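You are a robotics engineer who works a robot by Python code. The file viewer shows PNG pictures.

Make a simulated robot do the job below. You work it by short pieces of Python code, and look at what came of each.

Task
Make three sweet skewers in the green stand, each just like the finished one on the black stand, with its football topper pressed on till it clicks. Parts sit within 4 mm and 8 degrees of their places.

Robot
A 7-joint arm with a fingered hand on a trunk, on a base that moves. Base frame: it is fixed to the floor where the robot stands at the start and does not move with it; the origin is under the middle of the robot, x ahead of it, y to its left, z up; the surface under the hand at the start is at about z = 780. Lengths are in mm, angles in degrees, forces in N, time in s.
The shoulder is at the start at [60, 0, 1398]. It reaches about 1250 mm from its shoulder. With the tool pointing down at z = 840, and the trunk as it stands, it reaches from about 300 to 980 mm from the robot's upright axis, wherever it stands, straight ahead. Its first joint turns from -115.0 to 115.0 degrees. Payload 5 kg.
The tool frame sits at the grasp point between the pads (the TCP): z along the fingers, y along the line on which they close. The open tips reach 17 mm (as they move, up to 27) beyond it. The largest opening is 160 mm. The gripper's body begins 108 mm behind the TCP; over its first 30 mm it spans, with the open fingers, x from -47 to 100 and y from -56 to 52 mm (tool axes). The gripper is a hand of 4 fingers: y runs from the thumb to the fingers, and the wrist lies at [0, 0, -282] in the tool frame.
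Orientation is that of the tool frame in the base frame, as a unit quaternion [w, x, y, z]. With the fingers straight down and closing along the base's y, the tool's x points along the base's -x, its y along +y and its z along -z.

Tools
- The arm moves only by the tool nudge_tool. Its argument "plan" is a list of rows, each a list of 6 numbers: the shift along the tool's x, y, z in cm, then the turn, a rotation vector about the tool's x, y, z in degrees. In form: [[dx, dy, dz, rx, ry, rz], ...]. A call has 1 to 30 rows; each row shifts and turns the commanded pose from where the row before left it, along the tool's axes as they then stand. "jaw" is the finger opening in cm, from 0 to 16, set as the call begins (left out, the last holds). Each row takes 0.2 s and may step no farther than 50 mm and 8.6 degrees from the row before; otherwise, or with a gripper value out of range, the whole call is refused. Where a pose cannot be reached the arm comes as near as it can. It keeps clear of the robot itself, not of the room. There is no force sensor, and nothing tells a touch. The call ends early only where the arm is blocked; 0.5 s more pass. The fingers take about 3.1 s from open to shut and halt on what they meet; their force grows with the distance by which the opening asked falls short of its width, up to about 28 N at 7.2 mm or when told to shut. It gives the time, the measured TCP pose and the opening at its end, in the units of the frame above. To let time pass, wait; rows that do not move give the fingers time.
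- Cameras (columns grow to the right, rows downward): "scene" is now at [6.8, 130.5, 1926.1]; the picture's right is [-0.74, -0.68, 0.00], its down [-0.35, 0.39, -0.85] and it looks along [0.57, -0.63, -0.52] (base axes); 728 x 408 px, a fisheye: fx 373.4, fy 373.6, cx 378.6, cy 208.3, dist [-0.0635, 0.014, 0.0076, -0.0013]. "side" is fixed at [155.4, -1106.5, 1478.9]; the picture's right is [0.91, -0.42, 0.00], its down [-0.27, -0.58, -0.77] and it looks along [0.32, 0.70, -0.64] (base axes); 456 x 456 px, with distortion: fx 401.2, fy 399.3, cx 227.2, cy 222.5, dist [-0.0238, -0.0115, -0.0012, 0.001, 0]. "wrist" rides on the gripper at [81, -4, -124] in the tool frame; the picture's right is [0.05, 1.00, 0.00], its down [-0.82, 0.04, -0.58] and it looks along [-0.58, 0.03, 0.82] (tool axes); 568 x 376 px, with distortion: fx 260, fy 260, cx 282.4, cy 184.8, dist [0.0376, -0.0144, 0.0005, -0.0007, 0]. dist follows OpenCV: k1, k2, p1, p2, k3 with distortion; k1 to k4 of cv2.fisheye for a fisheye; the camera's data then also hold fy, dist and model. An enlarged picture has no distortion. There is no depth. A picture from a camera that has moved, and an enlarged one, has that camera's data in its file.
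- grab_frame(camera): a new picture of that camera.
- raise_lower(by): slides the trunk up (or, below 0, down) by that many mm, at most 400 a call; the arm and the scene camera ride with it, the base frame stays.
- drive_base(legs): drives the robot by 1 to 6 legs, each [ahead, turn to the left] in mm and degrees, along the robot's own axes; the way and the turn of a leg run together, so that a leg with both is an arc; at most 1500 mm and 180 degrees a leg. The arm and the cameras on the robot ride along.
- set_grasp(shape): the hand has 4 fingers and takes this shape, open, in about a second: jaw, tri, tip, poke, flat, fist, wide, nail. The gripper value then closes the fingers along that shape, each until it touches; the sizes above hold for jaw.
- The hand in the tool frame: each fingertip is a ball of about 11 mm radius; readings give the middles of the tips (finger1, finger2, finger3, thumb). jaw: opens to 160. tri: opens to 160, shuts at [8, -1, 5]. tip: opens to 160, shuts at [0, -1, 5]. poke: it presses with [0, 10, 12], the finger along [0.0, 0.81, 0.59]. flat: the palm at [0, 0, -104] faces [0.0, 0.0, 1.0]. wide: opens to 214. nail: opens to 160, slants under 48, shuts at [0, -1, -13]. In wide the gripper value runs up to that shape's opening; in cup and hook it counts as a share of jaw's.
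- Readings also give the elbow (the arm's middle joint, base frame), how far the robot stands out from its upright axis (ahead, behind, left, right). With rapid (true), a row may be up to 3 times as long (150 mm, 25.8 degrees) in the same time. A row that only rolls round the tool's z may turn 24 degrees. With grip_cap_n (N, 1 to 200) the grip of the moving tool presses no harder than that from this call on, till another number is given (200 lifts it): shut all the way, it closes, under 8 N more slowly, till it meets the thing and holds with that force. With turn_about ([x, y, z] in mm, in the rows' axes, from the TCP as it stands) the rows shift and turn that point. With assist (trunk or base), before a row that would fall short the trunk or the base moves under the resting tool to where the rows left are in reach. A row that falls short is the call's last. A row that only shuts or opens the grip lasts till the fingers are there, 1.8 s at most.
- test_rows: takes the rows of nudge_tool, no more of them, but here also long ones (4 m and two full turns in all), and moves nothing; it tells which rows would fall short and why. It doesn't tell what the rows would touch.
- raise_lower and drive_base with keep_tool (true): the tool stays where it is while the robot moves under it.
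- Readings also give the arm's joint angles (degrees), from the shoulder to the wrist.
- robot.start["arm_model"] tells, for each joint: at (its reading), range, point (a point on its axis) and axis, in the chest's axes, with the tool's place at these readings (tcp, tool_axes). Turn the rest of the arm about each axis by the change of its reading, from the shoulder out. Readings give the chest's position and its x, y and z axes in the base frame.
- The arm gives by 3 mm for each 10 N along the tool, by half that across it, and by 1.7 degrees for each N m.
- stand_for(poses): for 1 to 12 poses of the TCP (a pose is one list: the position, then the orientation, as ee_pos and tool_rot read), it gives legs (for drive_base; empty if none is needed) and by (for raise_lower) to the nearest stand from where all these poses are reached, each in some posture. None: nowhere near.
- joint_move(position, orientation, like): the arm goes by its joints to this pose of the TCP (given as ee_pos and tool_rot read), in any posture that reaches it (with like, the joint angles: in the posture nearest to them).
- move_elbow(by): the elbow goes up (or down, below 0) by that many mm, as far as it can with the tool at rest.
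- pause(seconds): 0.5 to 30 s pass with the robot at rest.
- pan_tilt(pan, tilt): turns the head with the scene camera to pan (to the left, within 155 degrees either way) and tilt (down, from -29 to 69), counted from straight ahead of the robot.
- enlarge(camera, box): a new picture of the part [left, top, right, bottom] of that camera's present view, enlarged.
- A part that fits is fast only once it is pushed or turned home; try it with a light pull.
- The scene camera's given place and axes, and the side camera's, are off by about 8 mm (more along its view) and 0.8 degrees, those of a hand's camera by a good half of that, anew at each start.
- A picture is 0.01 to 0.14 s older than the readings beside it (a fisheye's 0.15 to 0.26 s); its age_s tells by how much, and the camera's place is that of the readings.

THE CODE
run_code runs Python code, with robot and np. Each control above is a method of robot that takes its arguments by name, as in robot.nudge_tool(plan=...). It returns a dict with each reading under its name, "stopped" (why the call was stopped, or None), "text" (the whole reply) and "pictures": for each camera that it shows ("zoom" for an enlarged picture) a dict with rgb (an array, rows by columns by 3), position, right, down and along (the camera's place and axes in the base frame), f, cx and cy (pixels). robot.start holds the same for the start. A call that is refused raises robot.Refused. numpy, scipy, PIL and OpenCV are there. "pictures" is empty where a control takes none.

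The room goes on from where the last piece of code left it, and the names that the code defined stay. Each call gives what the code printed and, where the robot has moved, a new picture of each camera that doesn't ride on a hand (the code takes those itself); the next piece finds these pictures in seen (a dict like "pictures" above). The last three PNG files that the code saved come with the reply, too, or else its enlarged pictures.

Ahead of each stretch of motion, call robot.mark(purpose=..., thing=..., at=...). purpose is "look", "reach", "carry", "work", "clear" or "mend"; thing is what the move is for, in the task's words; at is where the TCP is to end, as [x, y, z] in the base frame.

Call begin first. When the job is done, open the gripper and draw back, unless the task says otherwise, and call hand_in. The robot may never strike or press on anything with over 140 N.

Request:
begin()

```text
The code runs in /workdir/runs/start0.
t: 0.0
ee_pos: [609.9, 48.6, 1018.6]
tool_rot: [0.0, -0.001, 1.0, 0.0]
gripper_width: 160.2
shape: jaw
fingertips: [[29.8, 90.1, 7.4], [-0.1, 90.1, 6.0], [-30.0, 90.7, 6.1], [0.5, -92.3, 4.3]]
joint angles: [6.4, 44.7, 13.6, 119.3, -30.1, 19.3, -58.0]
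elbow: [439.7, -32.8, 1722.9]
trunk travel left (down, up): [-753.0, 237.0]
robot x, y, heading: [-0.0, 2.9, -0.1]
stands out: [677.0, 310.0, 350.0, 350.0]
chest position: [0.4, -0.4, 1398.6]
chest axes: [[1.0, 0.0, -0.0001], [0.0, 1.0, -0.0001], [0.0001, 0.0001, 1.0]]
head pan, tilt: [-47.5, 31.6]
at 0 s; pictures: scene, side
```

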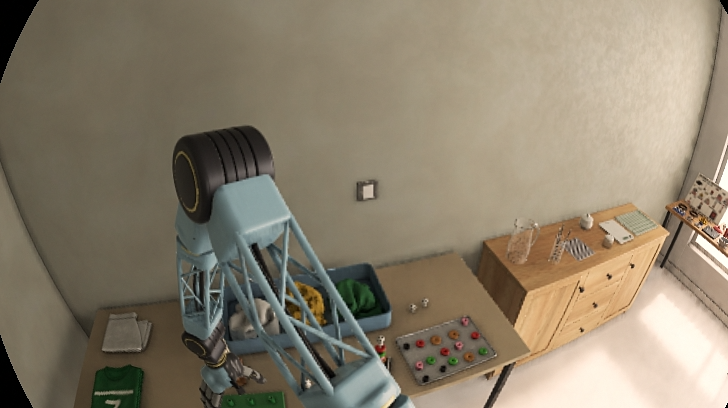

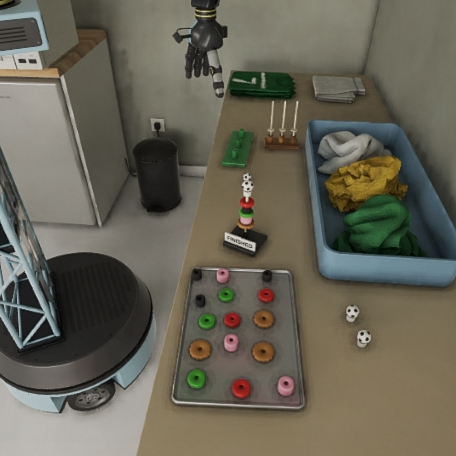

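```python
import pprint
s=robot.start
for k,v in s.items():
    if k!='pictures': print(k, v)
for k,v in s['pictures'].items():
    print(k,{a:b for a,b in v.items() if a!='rgb'})
r=robot.enlarge(camera='side',box=[200,160,300,260])
print(r['text'])
r=robot.enlarge(camera='side',box=[165,260,315,410])
r=robot.enlarge(camera='side',box=[210,85,310,185])
```

```text
stopped None
text t: 0.0
ee_pos: [609.9, 48.6, 1018.6]
tool_rot: [0.0, -0.001, 1.0, 0.0]
gripper_width: 160.2
shape: jaw
fingertips: [[29.8, 90.1, 7.4], [-0.1, 90.1, 6.0], [-30.0, 90.7, 6.1], [0.5, -92.3, 4.3]]
joint angles: [6.4, 44.7, 13.6, 119.3, -30.1, 19.3, -58.0]
elbow: [439.7, -32.8, 1722.9]
trunk travel left (down, up): [-753.0, 237.0]
robot x, y, heading: [-0.0, 2.9, -0.1]
stands out: [677.0, 310.0, 350.0, 350.0]
chest position: [0.4, -0.4, 1398.6]
chest axes: [[1.0, 0.0, -0.0001], [0.0, 1.0, -0.0001], [0.0001, 0.0001, 1.0]]
head pan, tilt: [-47.5, 31.6]
t 0.0
ee_pos [609.9, 48.6, 1018.6]
tool_rot [0.0, -0.001, 1.0, 0.0]
gripper_width 160.2
shape jaw
fingertips [[29.8, 90.1, 7.4], [-0.1, 90.1, 6.0], [-30.0, 90.7, 6.1], [0.5, -92.3, 4.3]]
joint angles [6.4, 44.7, 13.6, 119.3, -30.1, 19.3, -58.0]
elbow [439.7, -32.8, 1722.9]
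trunk travel left (down, up) [-753.0, 237.0]
robot x, y, heading [-0.0, 2.9, -0.1]
stands out [677.0, 310.0, 350.0, 350.0]
chest position [0.4, -0.4, 1398.6]
chest axes [[1.0, 0.0, -0.0001], [0.0, 1.0, -0.0001], [0.0001, 0.0001, 1.0]]
head pan, tilt [-47.5, 31.6]
arm_model {'at': [6.44, 44.71, 13.64, 119.27, -30.12, 19.29, -57.97], 'range': [[-112.0, 112.0], [-18.0, 155.0], [-147.0, 147.0], [2.0, 147.0], [-164.0, 164.0], [-115.0, 115.0], [-172.0, 172.0]], 'point': [[59.9, -0.1, -99.9], [59.9, -0.1, 0.1], [164.6, -11.9, 106.5], [439.6, -32.7, 325.3], [522.3, -6.5, 198.5], [610.0, 48.5, -97.2], [610.0, 48.5, -167.2]], 'axis': [[0.0001, 0.0001, -1.0], [0.1121, 0.9937, 0.0001], [0.699, -0.0789, 0.7107], [-0.0576, 0.9844, 0.166], [0.2799, 0.1756, -0.9438], [-0.5307, 0.8475, 0.0002], [-0.0001, 0.0002, -1.0]], 'slides': [False, False, False, False, False, False, False], 'tcp': [610.0, 48.6, -379.0], 'tool_axes': [[-1.0, -0.0004, 0.0001], [-0.0004, 1.0, 0.0002], [-0.0001, 0.0002, -1.0]]}
scene {'position': array([   6.8,  130.5, 1926.1]), 'right': array([-7.376e-01, -6.753e-01,  1.000e-04]), 'down': array([-0.3543,  0.3868, -0.8514]), 'along': array([ 0.5749, -0.628 , -0.5245]), 'f': 373.4, 'cx': 378.6, 'cy': 208.3, 'fy': 373.6, 'dist': array([-0.0635,  0.014 ,  0.0076, -0.0013]), 'model': 'fisheye', 'age_s': 0.23}
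wrist {'position': array([ 527.4,   43.6, 1142.8]), 'right': array([-0.051 ,  0.9987, -0.0013]), 'down': array([0.8152, 0.0424, 0.5776]), 'along': array([ 0.5769,  0.0284, -0.8163]), 'f': 260.0, 'cx': 282.4, 'cy': 184.8, 'fy': 260.0, 'dist': array([ 0.0376, -0.0144,  0.0005, -0.0007,  0.    ]), 'model': 'radial', 'age_s': 0.023}
side {'position': array([  155.4, -1106.5,  1478.9]), 'right': array([ 0.9092, -0.4164,  0.    ]), 'down': array([-0.2663, -0.5815, -0.7687]), 'along': array([ 0.3201,  0.6989, -0.6396]), 'f': 401.2, 'cx': 227.2, 'cy': 222.5, 'fy': 399.3, 'dist': array([-0.0238, -0.0115, -0.0012,  0.001 ,  0.    ]), 'model': 'radial', 'age_s': 0.058}
4.53 times; it has an f, cx and cy of its own
at 0 s; pictures: 002_zoom.png, 003_zoom.png, 004_zoom.png
```

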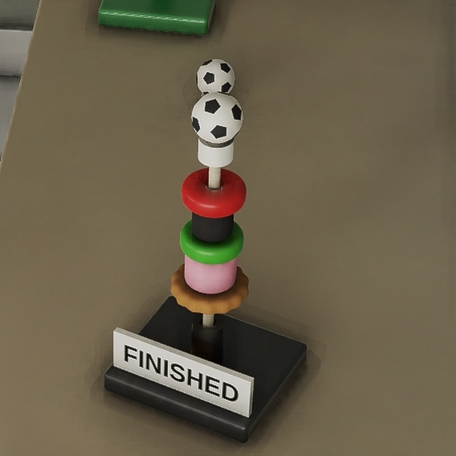

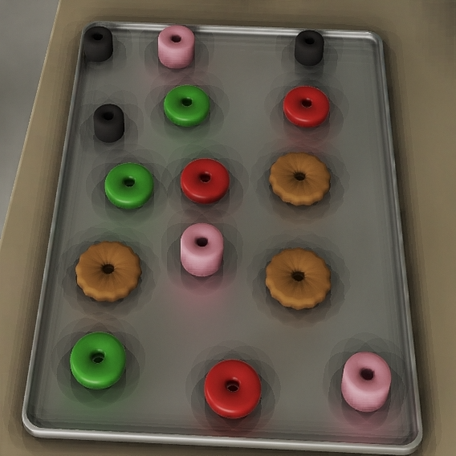

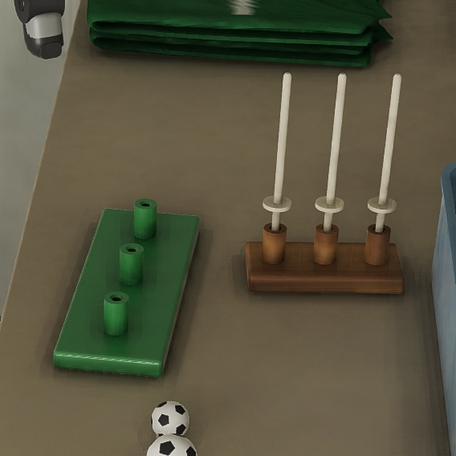

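```python
from PIL import Image
import cv2, os
def save(p,name,scale=1):
    im=Image.fromarray(p['rgb'])
    if scale!=1: im=im.resize((int(im.width*scale),int(im.height*scale)),Image.LANCZOS)
    im.save(name)
r=robot.grab_frame(camera='wrist')
w0=r['pictures']['wrist']
save(w0,'w0.png',2)
r=robot.enlarge(camera='side',box=[212,168,288,244]); zs_fin=r['pictures']['zoom']; save(zs_fin,'a.png',2)
print({a:b for a,b in zs_fin.items() if a!='rgb'})
r=robot.enlarge(camera='side',box=[320,290,396,366]); zs_top=r['pictures']['zoom']; save(zs_top,'b.png',2)
print(os.listdir('.'))
```

```text
{'position': array([  155.4, -1106.5,  1478.9]), 'right': array([ 0.9092, -0.4164,  0.    ]), 'down': array([-0.2663, -0.5815, -0.7687]), 'along': array([ 0.3201,  0.6989, -0.6396]), 'f': 2394.6, 'cx': 91.9, 'cy': 327.0, 'age_s': 0.058}
['now.json', '.link', '.new', 'a.png', '.mark', '.shown', 'printed.txt', 'w0.png', 'pics', 'b.png']
at 0 s; pictures: w0.png, a.png, b.png
```

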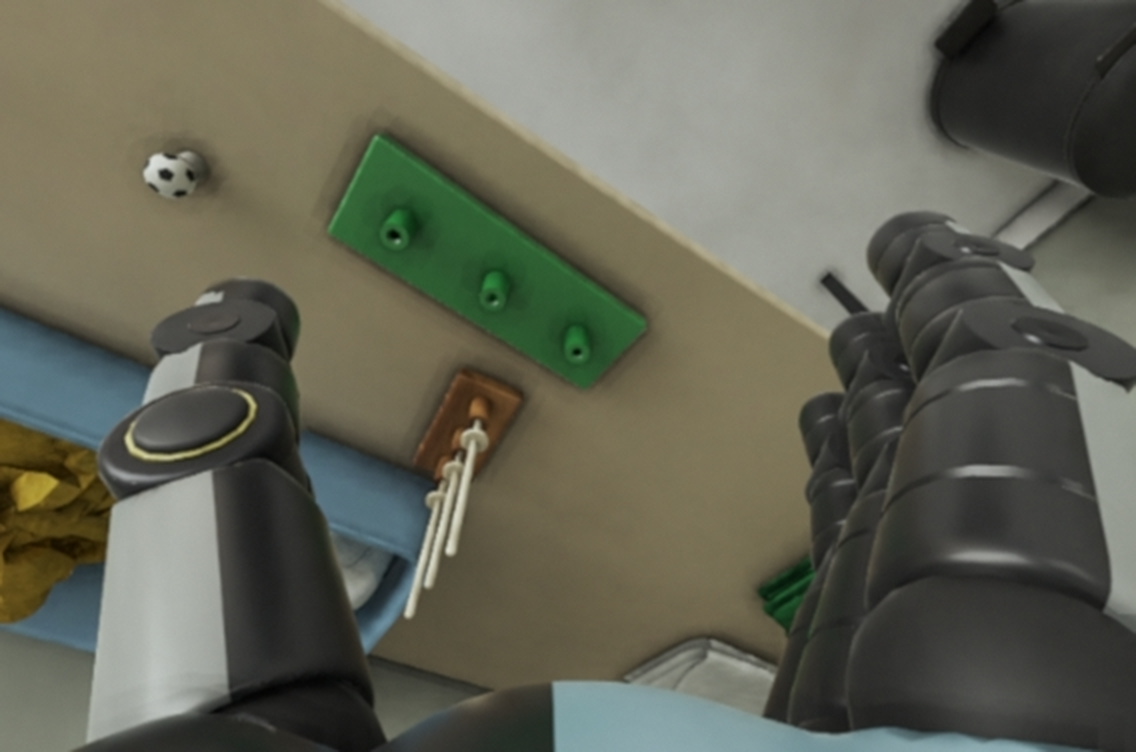

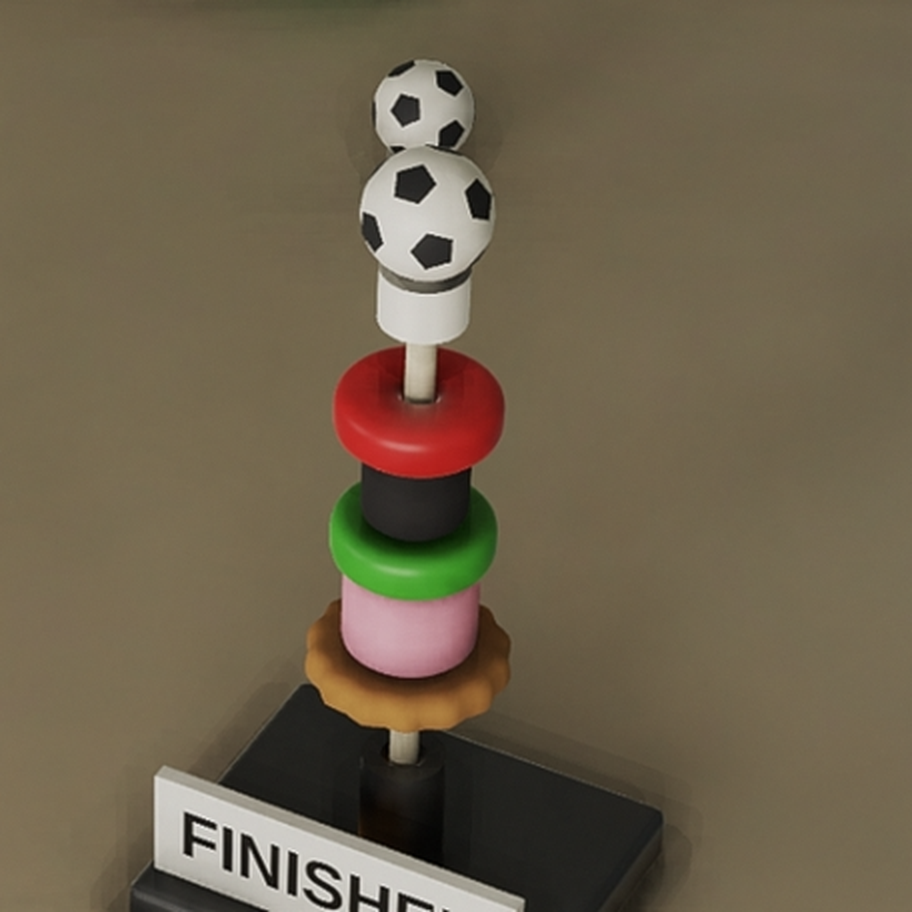

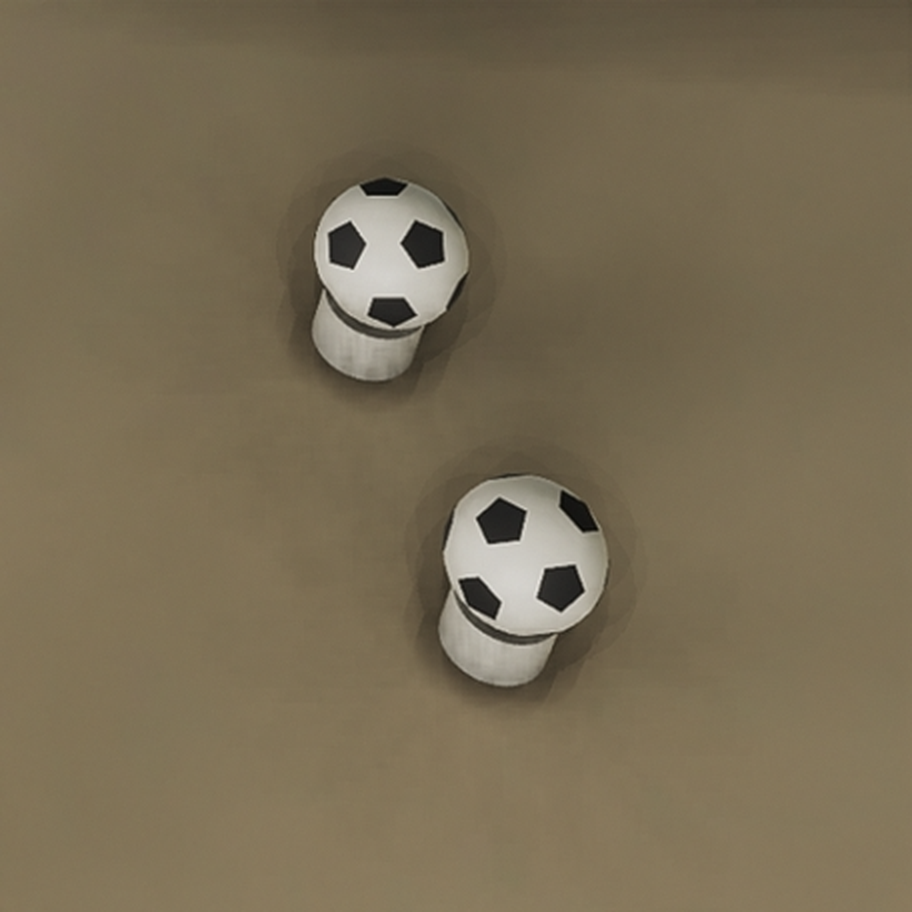

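```python
lib = r'''
import numpy as np, cv2
from PIL import Image, ImageDraw
from scipy.spatial.transform import Rotation as Rot
from scipy.optimize import least_squares
np.set_printoptions(precision=2,suppress=True,linewidth=160)
def camR(p):
    R=np.array([p['right'],p['down'],p['along']],float)
    u,_,vt=np.linalg.svd(R); return u@vt
def camK(p):
    return np.array([[p['f'],0,p['cx']],[0,p.get('fy',p['f']),p['cy']],[0,0,1.]])
def ray(p,uv):
    uv=np.array(uv,float).reshape(-1,1,2)
    K=camK(p)
    if p.get('model')=='fisheye':
        n=cv2.fisheye.undistortPoints(uv,K,np.array(p['dist'],float)).reshape(-1,2)
    elif p.get('dist') is not None:
        n=cv2.undistortPoints(uv,K,np.array(p['dist'],float)).reshape(-1,2)
    else:
        n=(uv.reshape(-1,2)-[p['cx'],p['cy']])/[K[0,0],K[1,1]]
    d=np.c_[n,np.ones(len(n))]@camR(p)
    d/=np.linalg.norm(d,axis=1)[:,None]
    return d if len(d)>1 else d[0]
def proj(p,X):
    X=np.array(X,float); one=X.ndim==1; X=X.reshape(-1,3)
    c=(X-np.array(p['position']))@camR(p).T
    K=camK(p)
    if p.get('model')=='fisheye':
        uv=cv2.fisheye.projectPoints(c.reshape(-1,1,3),np.zeros(3),np.zeros(3),K,np.array(p['dist'],float))[0].reshape(-1,2)
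    elif p.get('dist') is not None:
        uv=cv2.projectPoints(c.reshape(-1,1,3),np.zeros(3),np.zeros(3),K,np.array(p['dist'],float))[0].reshape(-1,2)
    else:
        uv=c[:,:2]/c[:,2:]*[K[0,0],K[1,1]]+[p['cx'],p['cy']]
    return uv[0] if one else uv
def onz(p,uv,z):
    d=ray(p,uv); o=np.array(p['position'],float)
    if d.ndim==1: return o+d*(z-o[2])/d[2]
    return o+d*((z-o[2])/d[:,2])[:,None]
def tri(obs):
    A=np.zeros((3,3));b=np.zeros(3);L=[]
    for p,uv in obs:
        d=ray(p,uv);o=np.array(p['position'],float)
        M=np.eye(3)-np.outer(d,d);A+=M;b+=M@o;L.append((M,o))
    X=np.linalg.solve(A,b)
    return X,np.array([np.linalg.norm(M@(X-o)) for M,o in L])
def q2R(q): return Rot.from_quat([q[1],q[2],q[3],q[0]]).as_matrix()
def R2q(R):
    q=Rot.from_matrix(R).as_quat(); return [q[3],q[0],q[1],q[2]]
def save(p,name,scale=1):
    im=Image.fromarray(p['rgb'])
    if scale!=1: im=im.resize((int(im.width*scale),int(im.height*scale)),Image.LANCZOS)
    im.save(name)
'''
open('lib.py','w').write(lib); exec(lib)
side0=robot.start['pictures']['side']; scene0=robot.start['pictures']['scene']
for name,uw,us in [('g1',(395/2,234/2),(210+116/4.56,85+298/4.56)),('g2',(492/2,297/2),(210+131/4.56,85+249/4.56)),('g3',(577/2,351/2),(210+145/4.56,85+204/4.56)),
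                   ('s1',(451/2,553/2),(210+287/4.56,85+74/4.56)),('s2',(430/2,586/2),(210+342/4.56,85+75/4.56)),('s3',(410/2,614/2),(210+397/4.56,85+75/4.56)),('ball',(169/2,175/2),(212+423/12,168+110/12))]:
    print(name,*tri([(w0,uw),(side0,us)]))
for uv in [(198,275),(267,276),(197,379),(286,385),(352,315),(363,340),(245,243),(135,455),(205,180),(225,95),(323,280),(308,125)]:
    print(uv,onz(side0,uv,790))
r=robot.enlarge(camera='wrist',box=[150,55,340,205]); zw_g=r['pictures']['zoom']; save(zw_g,'a.png',2)
r=robot.enlarge(camera='wrist',box=[170,175,290,315]); zw_s=r['pictures']['zoom']; save(zw_s,'b.png',2)
r=robot.enlarge(camera='scene',box=[370,285,510,395]); zc_t=r['pictures']['zoom']; save(zc_t,'c.png',2)
```

```text
g1 [659.97 -60.44 819.2 ] [4.27 4.27]
g2 [701.71   0.49 819.46] [4.2 4.2]
g3 [744.11  62.7  818.78] [4.32 4.32]
s1 [819.61 -14.05 941.13] [2.96 2.96]
s2 [856.15 -30.67 940.7 ] [2.54 2.54]
s3 [891.7  -48.01 940.73] [2.95 2.95]
ball [ 634.71 -199.05  804.42] [3.33 3.33]
(198, 275) [ 358.85 -499.52  790.  ]
(267, 276) [ 502.88 -568.9   790.  ]
(197, 379) [ 262.23 -740.17  790.  ]
(286, 385) [ 404.34 -818.13  790.  ]
(352, 315) [ 611.48 -741.54  790.  ]
(363, 340) [ 592.68 -800.57  790.  ]
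(245, 243) [ 507.18 -446.52  790.  ]
(135, 455) [ 124.32 -821.4   790.  ]
(205, 180) [ 523.59 -138.37  790.  ]
(225, 95) [855.45 445.54 790.  ]
(323, 280) [ 613.47 -633.46  790.  ]
(308, 125) [1022.41   48.17  790.  ]
at 0 s; pictures: a.png, b.png, c.png
```

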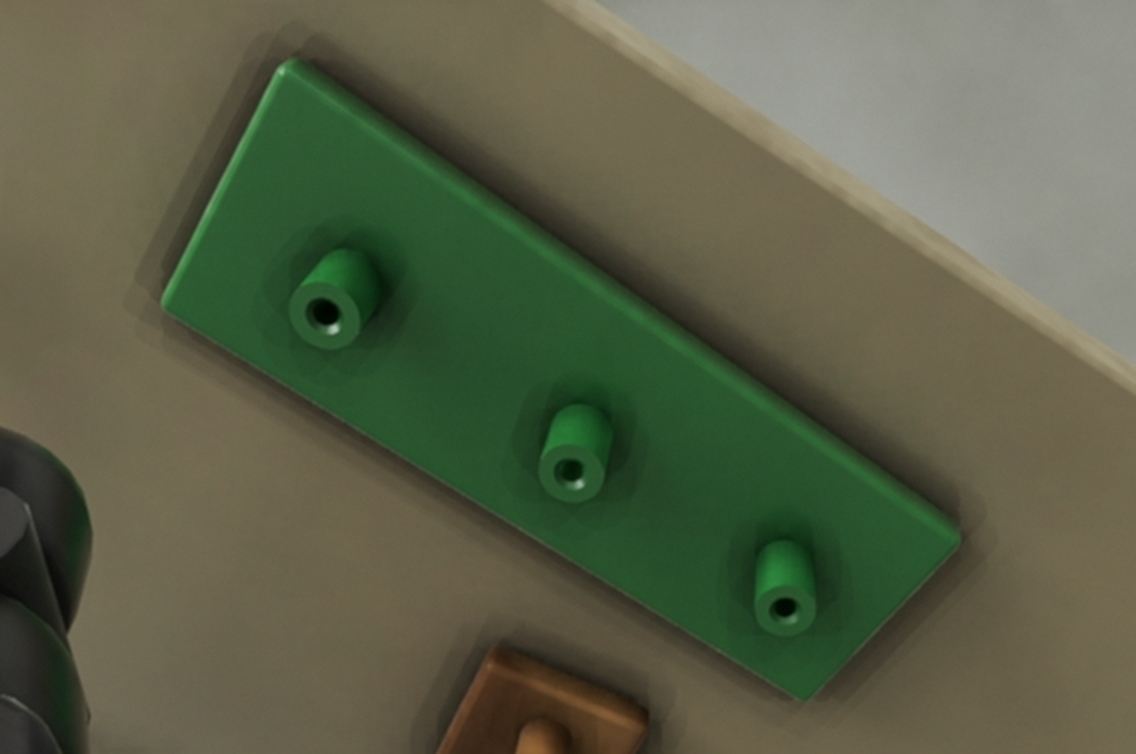

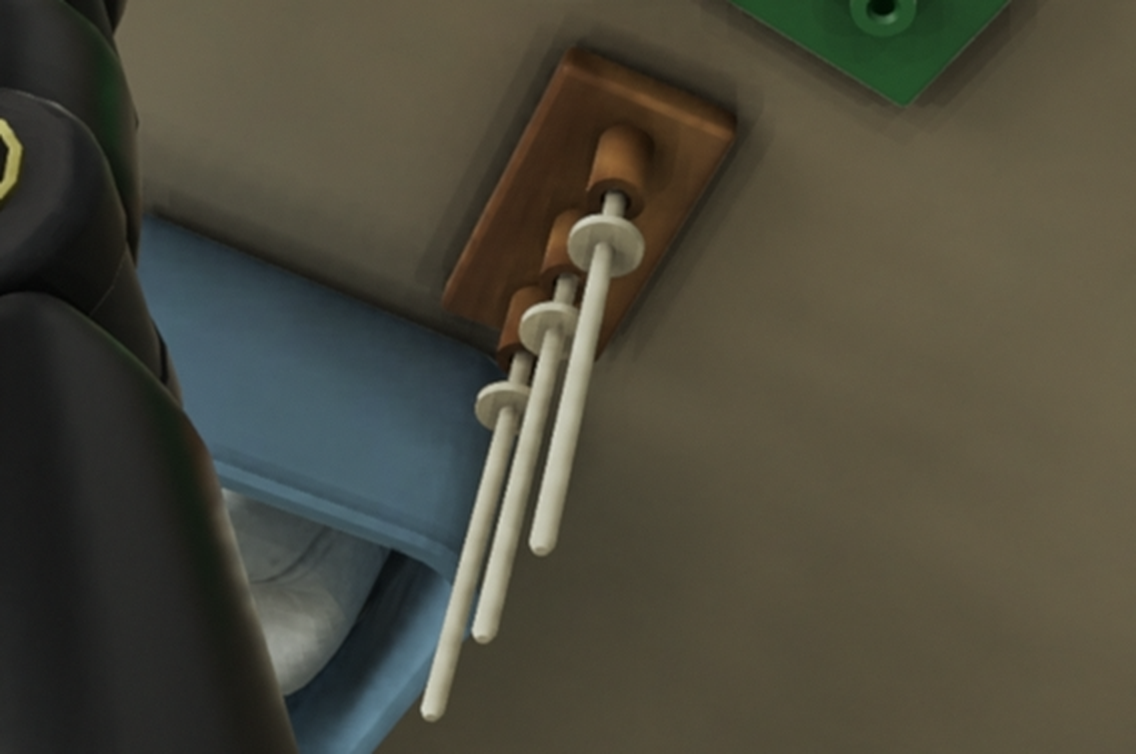

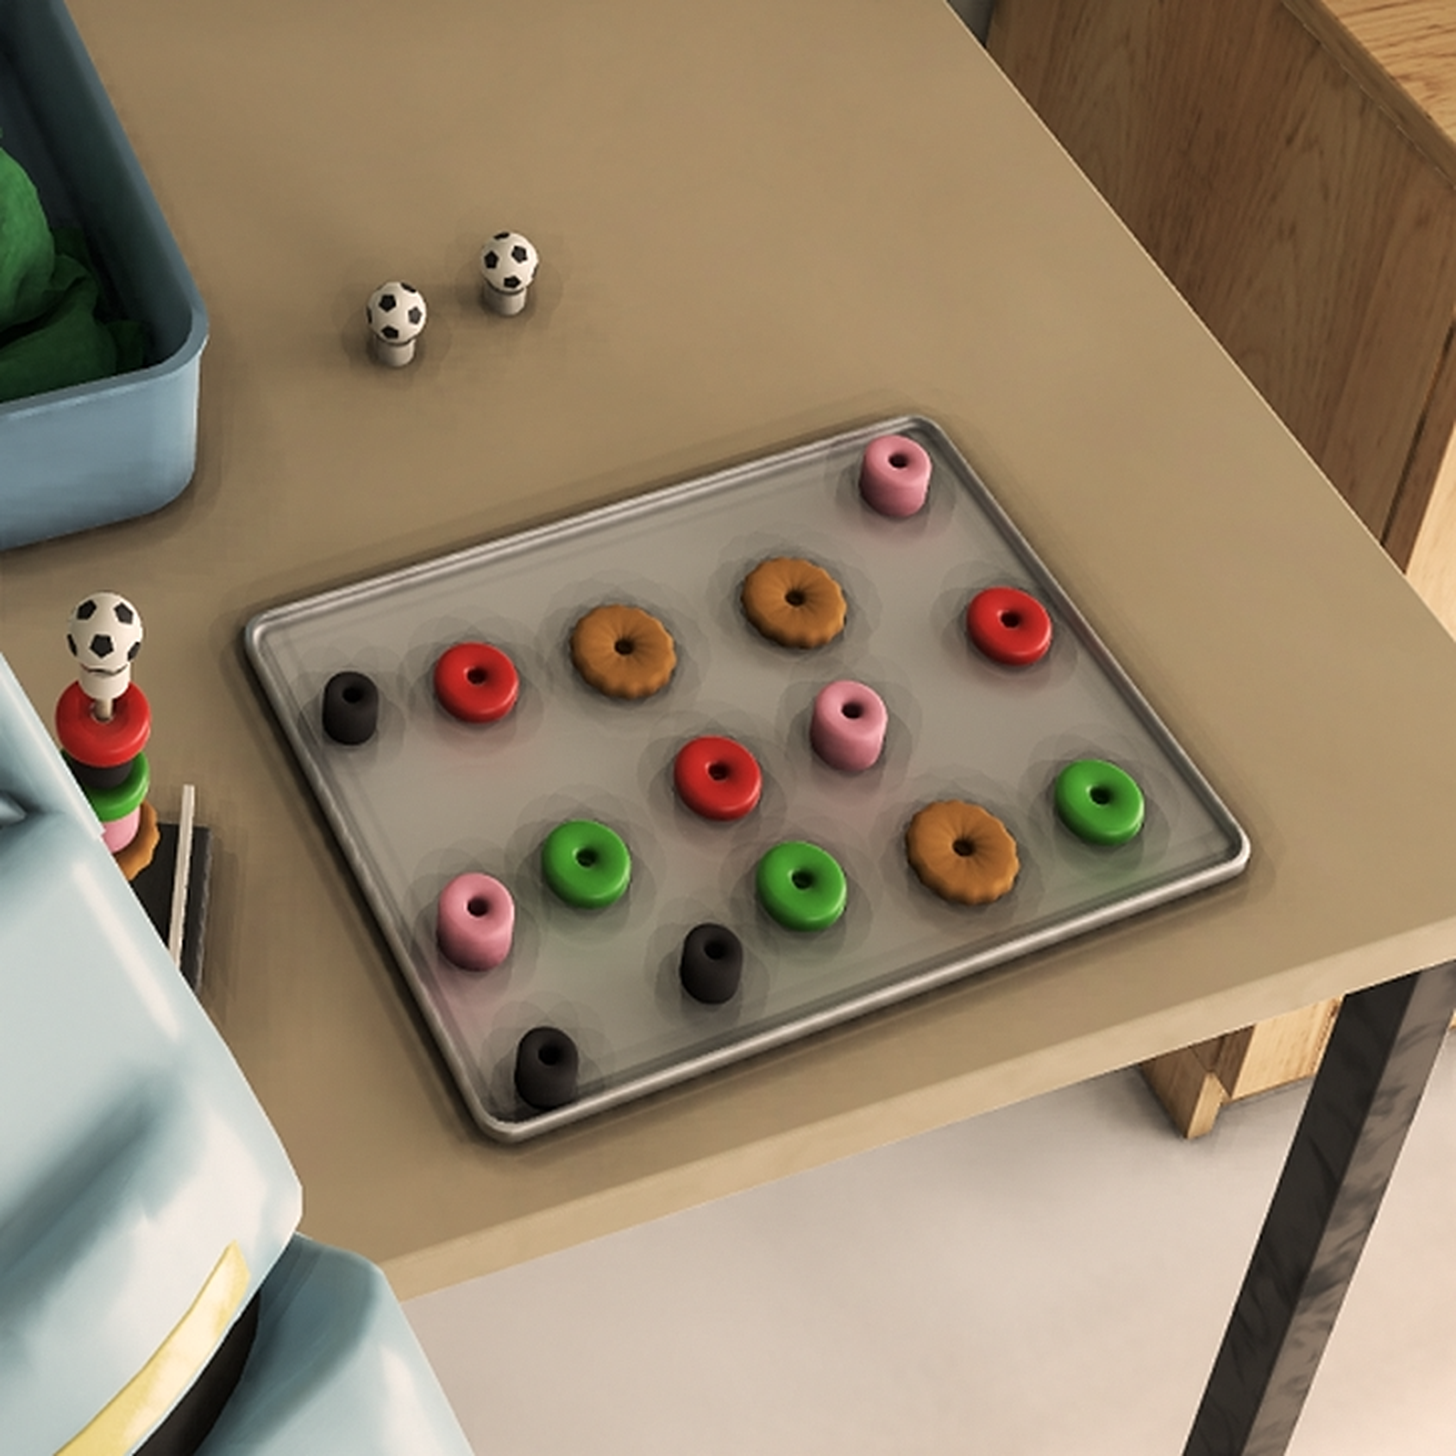

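```python
def Rdown(a):
    a=np.radians(a); y=np.array([np.cos(a),np.sin(a),0]); z=np.array([0,0,-1.]); return np.c_[np.cross(y,z),y,z]
poses=[[892,-48,900]+R2q(Rdown(65)),[892,-48,980]+R2q(Rdown(65)),[660,-60,850]+R2q(Rdown(145)),[744,62,1000]+R2q(Rdown(145)),[593,-800,800]+R2q(Rdown(60)),[404,-818,800]+R2q(Rdown(60)),[262,-740,795]+R2q(Rdown(60)),[359,-500,800]+R2q(Rdown(60)),[593,-800,950]+R2q(Rdown(60))]
r=robot.stand_for(poses=[[float(x) for x in p] for p in poses]); print(r['text'])
r=robot.enlarge(camera='side',box=[150,0,260,110]); save(r['pictures']['zoom'],'a.png',2)
r=robot.enlarge(camera='side',box=[245,88,321,164]); zs_st=r['pictures']['zoom']; save(zs_st,'b.png',2)
r=robot.enlarge(camera='side',box=[203,110,279,186]); zs_g=r['pictures']['zoom']; save(zs_g,'c.png',2)
```

```text
legs: [[0.0, -56.3], [270.4, 0.0], [0.0, 56.3]]
by: 0.0
at 0 s; pictures: scene, side, a.png, b.png, c.png
```

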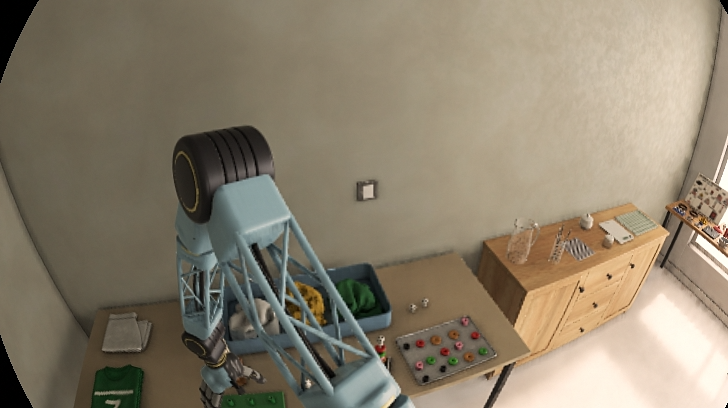

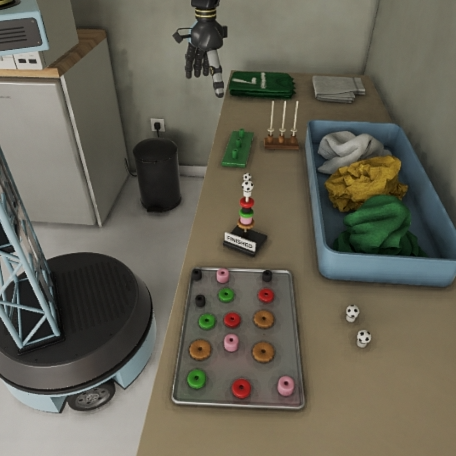

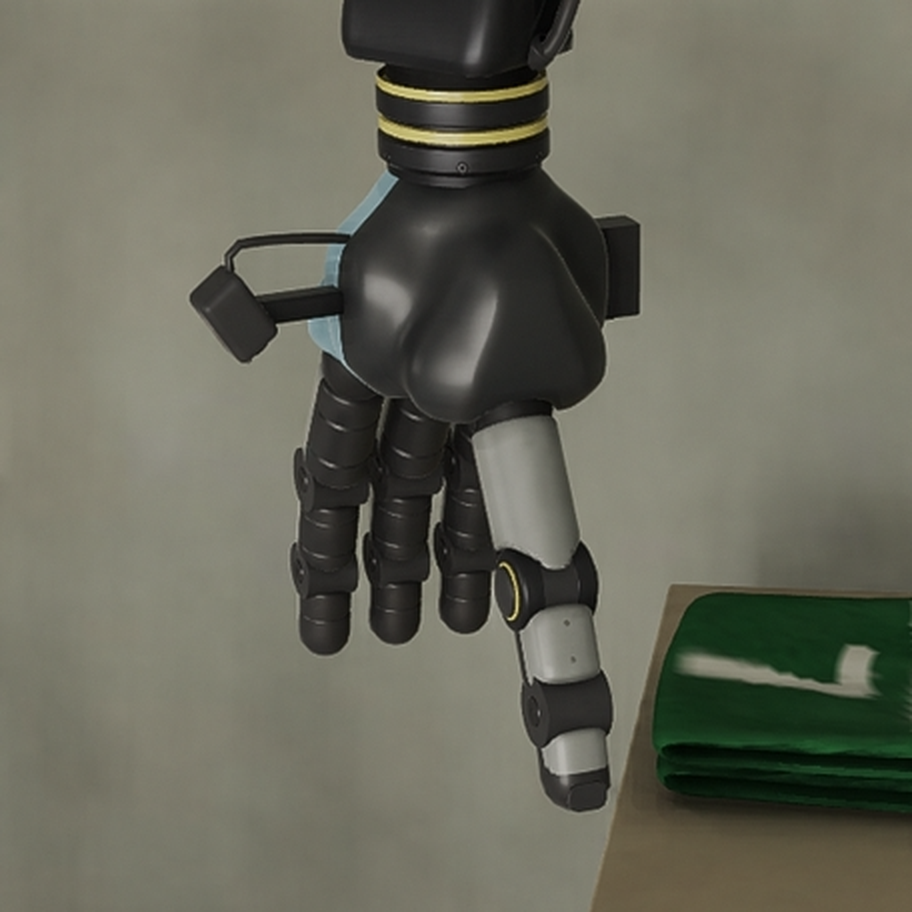

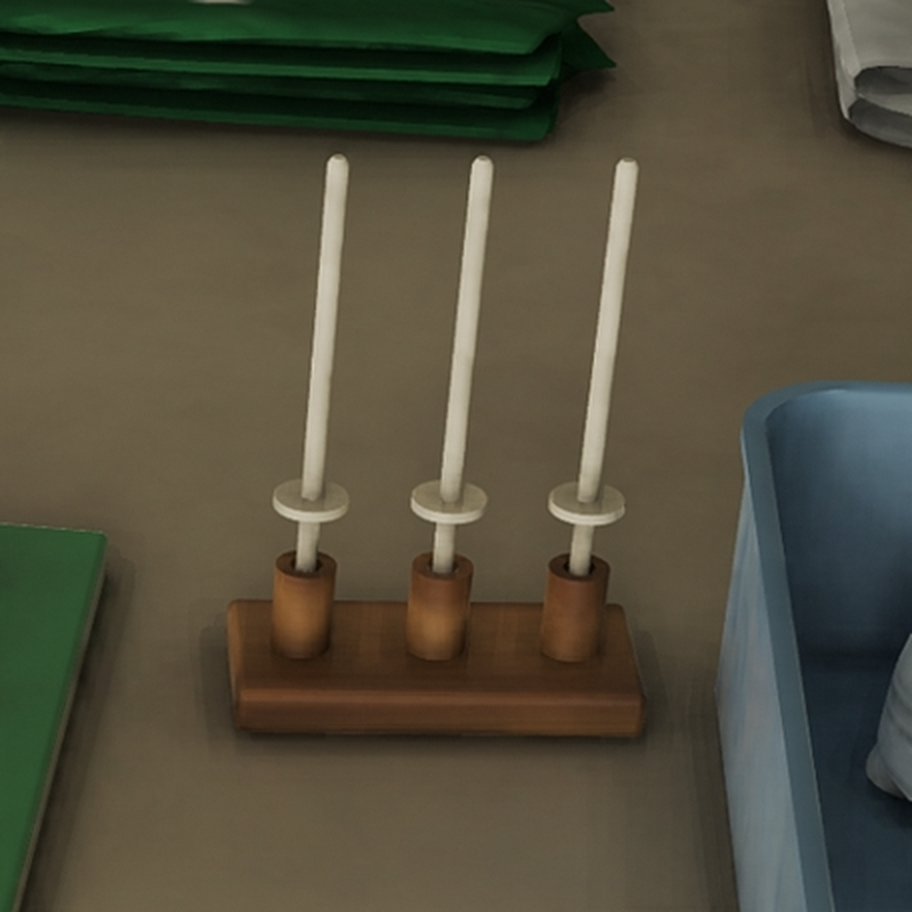

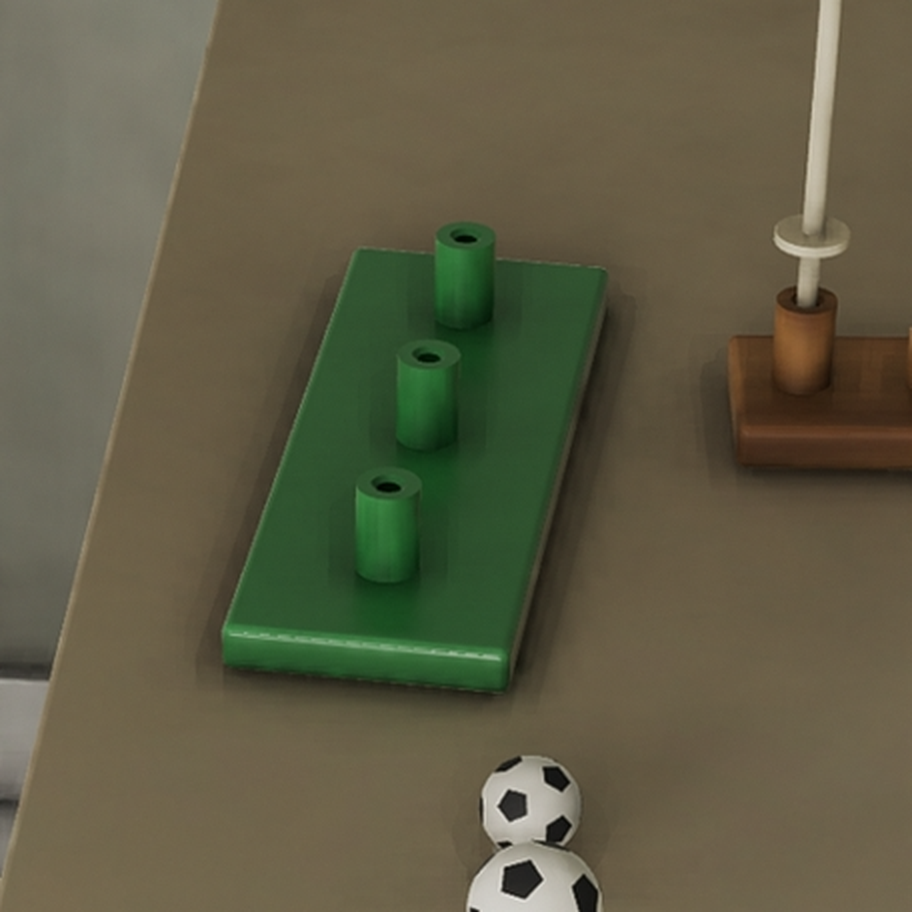

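```python
lib2=r'''
def rel_row(p0,R0,p1,R1):
    d=R0.T@(np.array(p1)-np.array(p0))/10
    w=np.degrees(Rot.from_matrix(R0.T@R1).as_rotvec())
    return [float(x) for x in np.r_[d,w]]
def Rdown(a):
    a=np.radians(a); y=np.array([np.cos(a),np.sin(a),0]); z=np.array([0,0,-1.]); return np.c_[np.cross(y,z),y,z]
'''
open('lib2.py','w').write(lib2); exec(lib2)
P0=np.array(robot.start['ee_pos']); R0=q2R(robot.start['tool_rot'])
def test(wps):
    p,R=P0,R0; rows=[]
    for q,a in wps:
        rows.append(rel_row(p,R,q,Rdown(a))); p,R=np.array(q),Rdown(a)
    return robot.test_rows(plan=rows)['text']
print(test([([892,-48,1000],65),([892,-48,900],65)]))
print(test([([404,-818,1000],60),([404,-818,800],60)]))
print(test([([590,-800,1000],60),([590,-800,805],60)]))
print(test([([605,-745,1000],60),([605,-745,805],60)]))
r=robot.enlarge(camera='side',box=[165,260,315,410]); zs_t=r['pictures']['zoom']
# hole centres (side zoom px, scene zoom px at 2x)
H={'K1':((97,32),(550,1054)),'P1':((176,38),(477,906)),'K2':((310,38),(353,693)),'G1':((186,102),(586,858)),'R1':((306,103),(477,677)),'K3':((108,112),(715,950)),
'G2':((129,182),(802,880)),'R2':((205,177),(719,772)),'C1':((300,176),(624,647)),'P2':((202,242),(852,711)),'C2':((107,268),(963,847)),'C3':((298,276),(794,598)),
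'G3':((97,358),(1100,795)),'R3':((232,385),(1010,620)),'P3':((367,374),(898,460))}
for k,(a,b) in H.items():
    print(k,*tri([(zs_t,a),(zc_t,np.array(b)/2)]))
print(tri([(zs_top,(391/2,254/2)),(zc_t,(396/2,311/2))]),tri([(zs_top,(526/2,554/2)),(zc_t,(509/2,261/2))]),tri([(zs_fin,(427/2,213/2)),(zc_t,(105/2,630/2))]))
```

```text
every row is in reach
fingertips at the last pose, as now bent (base frame): [[903.0, 46.0, 893.0], [930.0, 33.0, 893.0], [957.0, 20.0, 893.0], [853.0, -132.0, 896.0]]
every row is in reach
fingertips at the last pose, as now bent (base frame): [[422.0, -725.0, 793.0], [448.0, -740.0, 793.0], [474.0, -755.0, 793.0], [357.0, -897.0, 796.0]]
would fall short: row 2 (row 2: the arm is stretched; short by 183.0 mm and 0.0 degrees; the last pose is in reach with the trunk moved by -200.0 mm; with assist the robot looks for a place from which the rows are in reach)
fingertips at the last pose, as now bent (base frame): [[608.0, -707.0, 798.0], [634.0, -722.0, 798.0], [660.0, -737.0, 798.0], [543.0, -880.0, 801.0]]
would fall short: row 2 (row 2: the arm is stretched; short by 27.0 mm and 0.0 degrees; the last pose is in reach with the trunk moved by -50.0 mm; with assist the robot looks for a place from which the rows are in reach)
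fingertips at the last pose, as now bent (base frame): [[623.0, -652.0, 798.0], [649.0, -667.0, 798.0], [675.0, -682.0, 798.0], [558.0, -825.0, 801.0]]
K1 [ 355.65 -497.48  803.57] [0.65 0.65]
P1 [ 409.47 -527.27  802.47] [0.15 0.15]
K2 [ 502.51 -569.52  801.78] [0.29 0.29]
G1 [ 394.76 -578.61  790.62] [0.45 0.45]
R1 [ 474.66 -616.17  790.42] [0.29 0.29]
K3 [ 334.89 -572.65  802.  ] [0.6 0.6]
G2 [ 329.19 -626.78  790.2 ] [0.13 0.13]
R2 [ 378.57 -645.08  790.46] [0. 0.]
C1 [ 440.22 -670.1   787.8 ] [0.16 0.16]
P2 [ 351.75 -697.35  800.35] [0. 0.]
C2 [ 291.24 -681.96  788.33] [0.47 0.47]
C3 [ 401.9  -738.21  787.1 ] [0.49 0.49]
G3 [ 262.88 -737.74  789.09] [0.71 0.71]
R3 [ 329.91 -787.48  788.99] [0.39 0.39]
P3 [ 403.09 -819.83  799.96] [0.41 0.41]
(array([ 612.77, -740.24,  800.96]), array([0.81, 0.81])) (array([ 593.76, -799.51,  800.7 ]), array([0.47, 0.47])) (array([ 514.24, -434.8 ,  956.41]), array([0.1, 0.1]))
at 0 s; pictures: scene, side, 020_zoom.png
```

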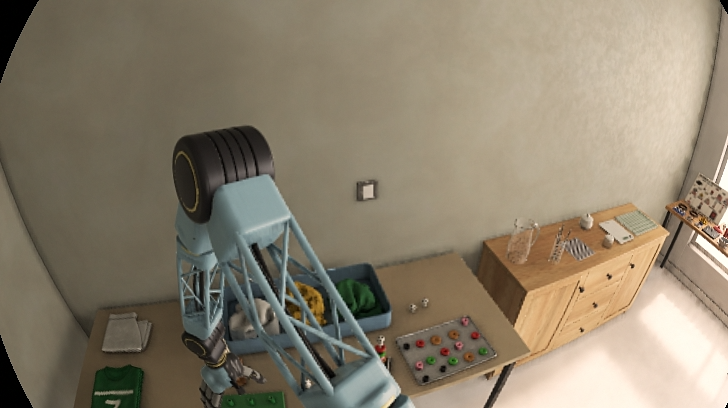

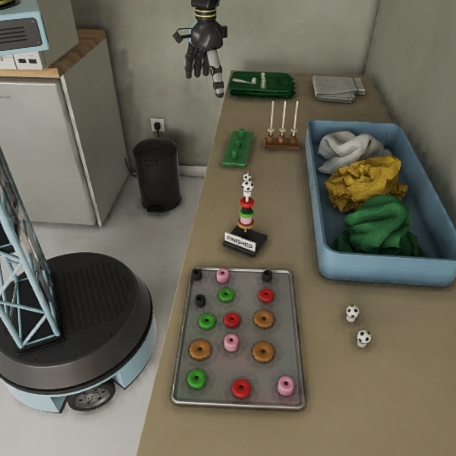

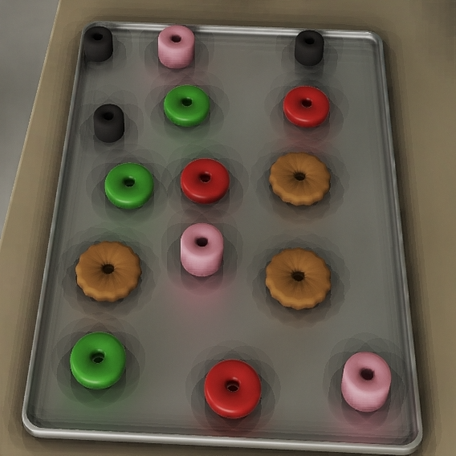

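```python
robot.mark(purpose='reach',thing='skewer stick (stand from which all parts are in reach)',at=[610,49,1019])
r=robot.drive_base(legs=[[130,-40]],keep_tool=True); print(r['text'])
r=robot.pan_tilt(pan=0,tilt=58); print(r['text'])
```

```text
t: 6.4
ee_pos: [610.3, 53.6, 1018.0]
tool_rot: [0.002, -0.005, 1.0, 0.0]
gripper_width: 160.2
shape: jaw
fingertips: [[29.5, 90.2, 5.8], [0.0, 90.6, 6.2], [-30.3, 90.3, 5.8], [0.5, -92.3, 4.3]]
joint angles: [-48.6, 40.6, 8.8, 131.7, -36.4, 9.7, -38.9]
elbow: [518.6, -16.7, 1745.9]
trunk travel left (down, up): [-753.0, 237.0]
robot x, y, heading: [116.5, -43.7, -39.8]
stands out: [396.0, 310.0, 491.0, 350.0]
chest position: [120.0, -42.5, 1396.6]
chest axes: [[0.771, -0.6369, 0.0001], [0.6369, 0.771, -0.0004], [0.0002, 0.0004, 1.0]]
head pan, tilt: [-47.5, 31.6]
t: 7.9
ee_pos: [610.3, 53.5, 1017.9]
tool_rot: [0.002, -0.005, 1.0, 0.0]
gripper_width: 160.2
shape: jaw
fingertips: [[29.5, 90.2, 5.8], [0.0, 90.6, 6.2], [-30.3, 90.3, 5.8], [0.5, -92.3, 4.3]]
joint angles: [-48.5, 40.6, 8.8, 131.7, -36.4, 9.7, -38.9]
elbow: [520.6, -19.4, 1747.4]
trunk travel left (down, up): [-753.0, 237.0]
robot x, y, heading: [116.5, -43.7, -39.7]
stands out: [396.0, 310.0, 491.0, 350.0]
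chest position: [120.0, -42.7, 1396.6]
chest axes: [[0.7712, -0.6366, -0.0001], [0.6366, 0.7712, -0.0003], [0.0002, 0.0002, 1.0]]
head pan, tilt: [0.0, 57.9]
at 8 s; pictures: scene, side
```

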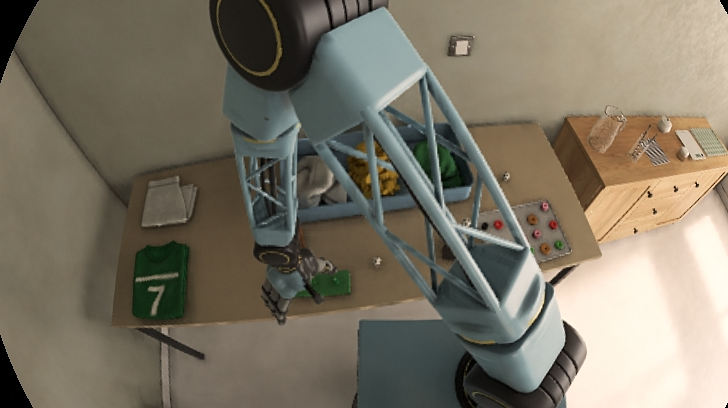

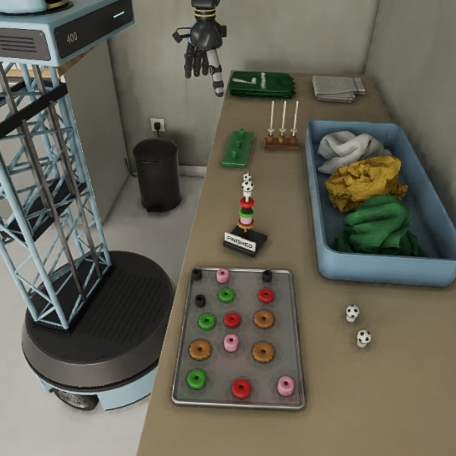

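```python
lib3=r'''
CORR={'side':np.zeros(6),'wrist':np.zeros(6),'scene':np.zeros(6)}
def corr(p,c=None):
    c=CORR[p['cam']] if c is None else c
    R=camR(p); q=dict(p)
    q['position']=np.array(p['position'],float)+R.T@c[:3]
    R2=Rot.from_rotvec(np.radians(c[3:])).as_matrix()@R
    q['right'],q['down'],q['along']=R2
    return q
SIZE={'side':(456,456),'wrist':(568,376),'scene':(728,408)}
def frame(cam):
    p=robot.grab_frame(camera=cam)['pictures'][cam]; p['cam']=cam; return p
def zoom_at(full,X,fac=6):
    cam=full['cam']; W,H=SIZE[cam]; u,v=proj(corr(full),X)
    w,h=W/fac,H/fac
    l=min(max(u-w/2,0),W-w); t=min(max(v-h/2,0),H-h)
    box=[int(round(l)),int(round(t)),int(round(l+w)),int(round(t+h))]
    p=robot.enlarge(camera=cam,box=box)['pictures']['zoom']; p['cam']=cam; return p
def crop(p,X,half,out=300,marks=None):
    u,v=proj(corr(p),X); s=out/(2*half)
    M=np.array([[s,0,out/2-s*u],[0,s,out/2-s*v]])
    im=cv2.warpAffine(np.ascontiguousarray(p['rgb']),M,(out,out),flags=cv2.INTER_CUBIC)
    for pts,col in (marks or []):
        for a in np.array(pts).reshape(-1,2):
            b=M@np.r_[a,1]; cv2.circle(im,(int(round(b[0]*16)),int(round(b[1]*16))),14,col,-1,cv2.LINE_AA,4)
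    return im
def sheet(ims,name,cols=3):
    h=max(i.shape[0] for i in ims); w=max(i.shape[1] for i in ims); rows=(len(ims)+cols-1)//cols
    S=np.zeros((rows*h,min(cols,len(ims))*w,3),np.uint8)
    for k,i in enumerate(ims): S[k//cols*h:k//cols*h+i.shape[0],k%cols*w:k%cols*w+i.shape[1]]=i
    Image.fromarray(S).save(name)
'''
open('lib3.py','w').write(lib3); exec(lib3)
for p in (w0,zw_g,zw_s): p['cam']='wrist'
for p in (side0,zs_fin,zs_top,zs_st,zs_g,zs_t): p['cam']='side'
for p in (scene0,zc_t): p['cam']='scene'
PT={'g1':[660,-60.4,819],'g2':[701.7,0.5,819],'g3':[744,62.7,819],'s1':[819.6,-14,941],'s2':[856,-30.7,941],'s3':[891.7,-48,941],'B1':[634.7,-199,804]}
w1=frame('wrist')
Z1={k:zoom_at(w1,PT[k]) for k in PT}
sheet([crop(Z1[k],PT[k],110,400) for k in PT],'a.png',4)
sheet([crop(zs_g,PT[k],40,400) for k in ('g1','g2','g3')]+[crop(zs_st,PT[k],20,400) for k in ('s1','s2','s3')],'b.png',3)
print(w1['position'],w0['position'])
save(w1,'c.png',2)
```

```text
[ 528.3   47.7 1142.6] [ 527.4   43.6 1142.8]
at 8 s; pictures: a.png, b.png, c.png
```

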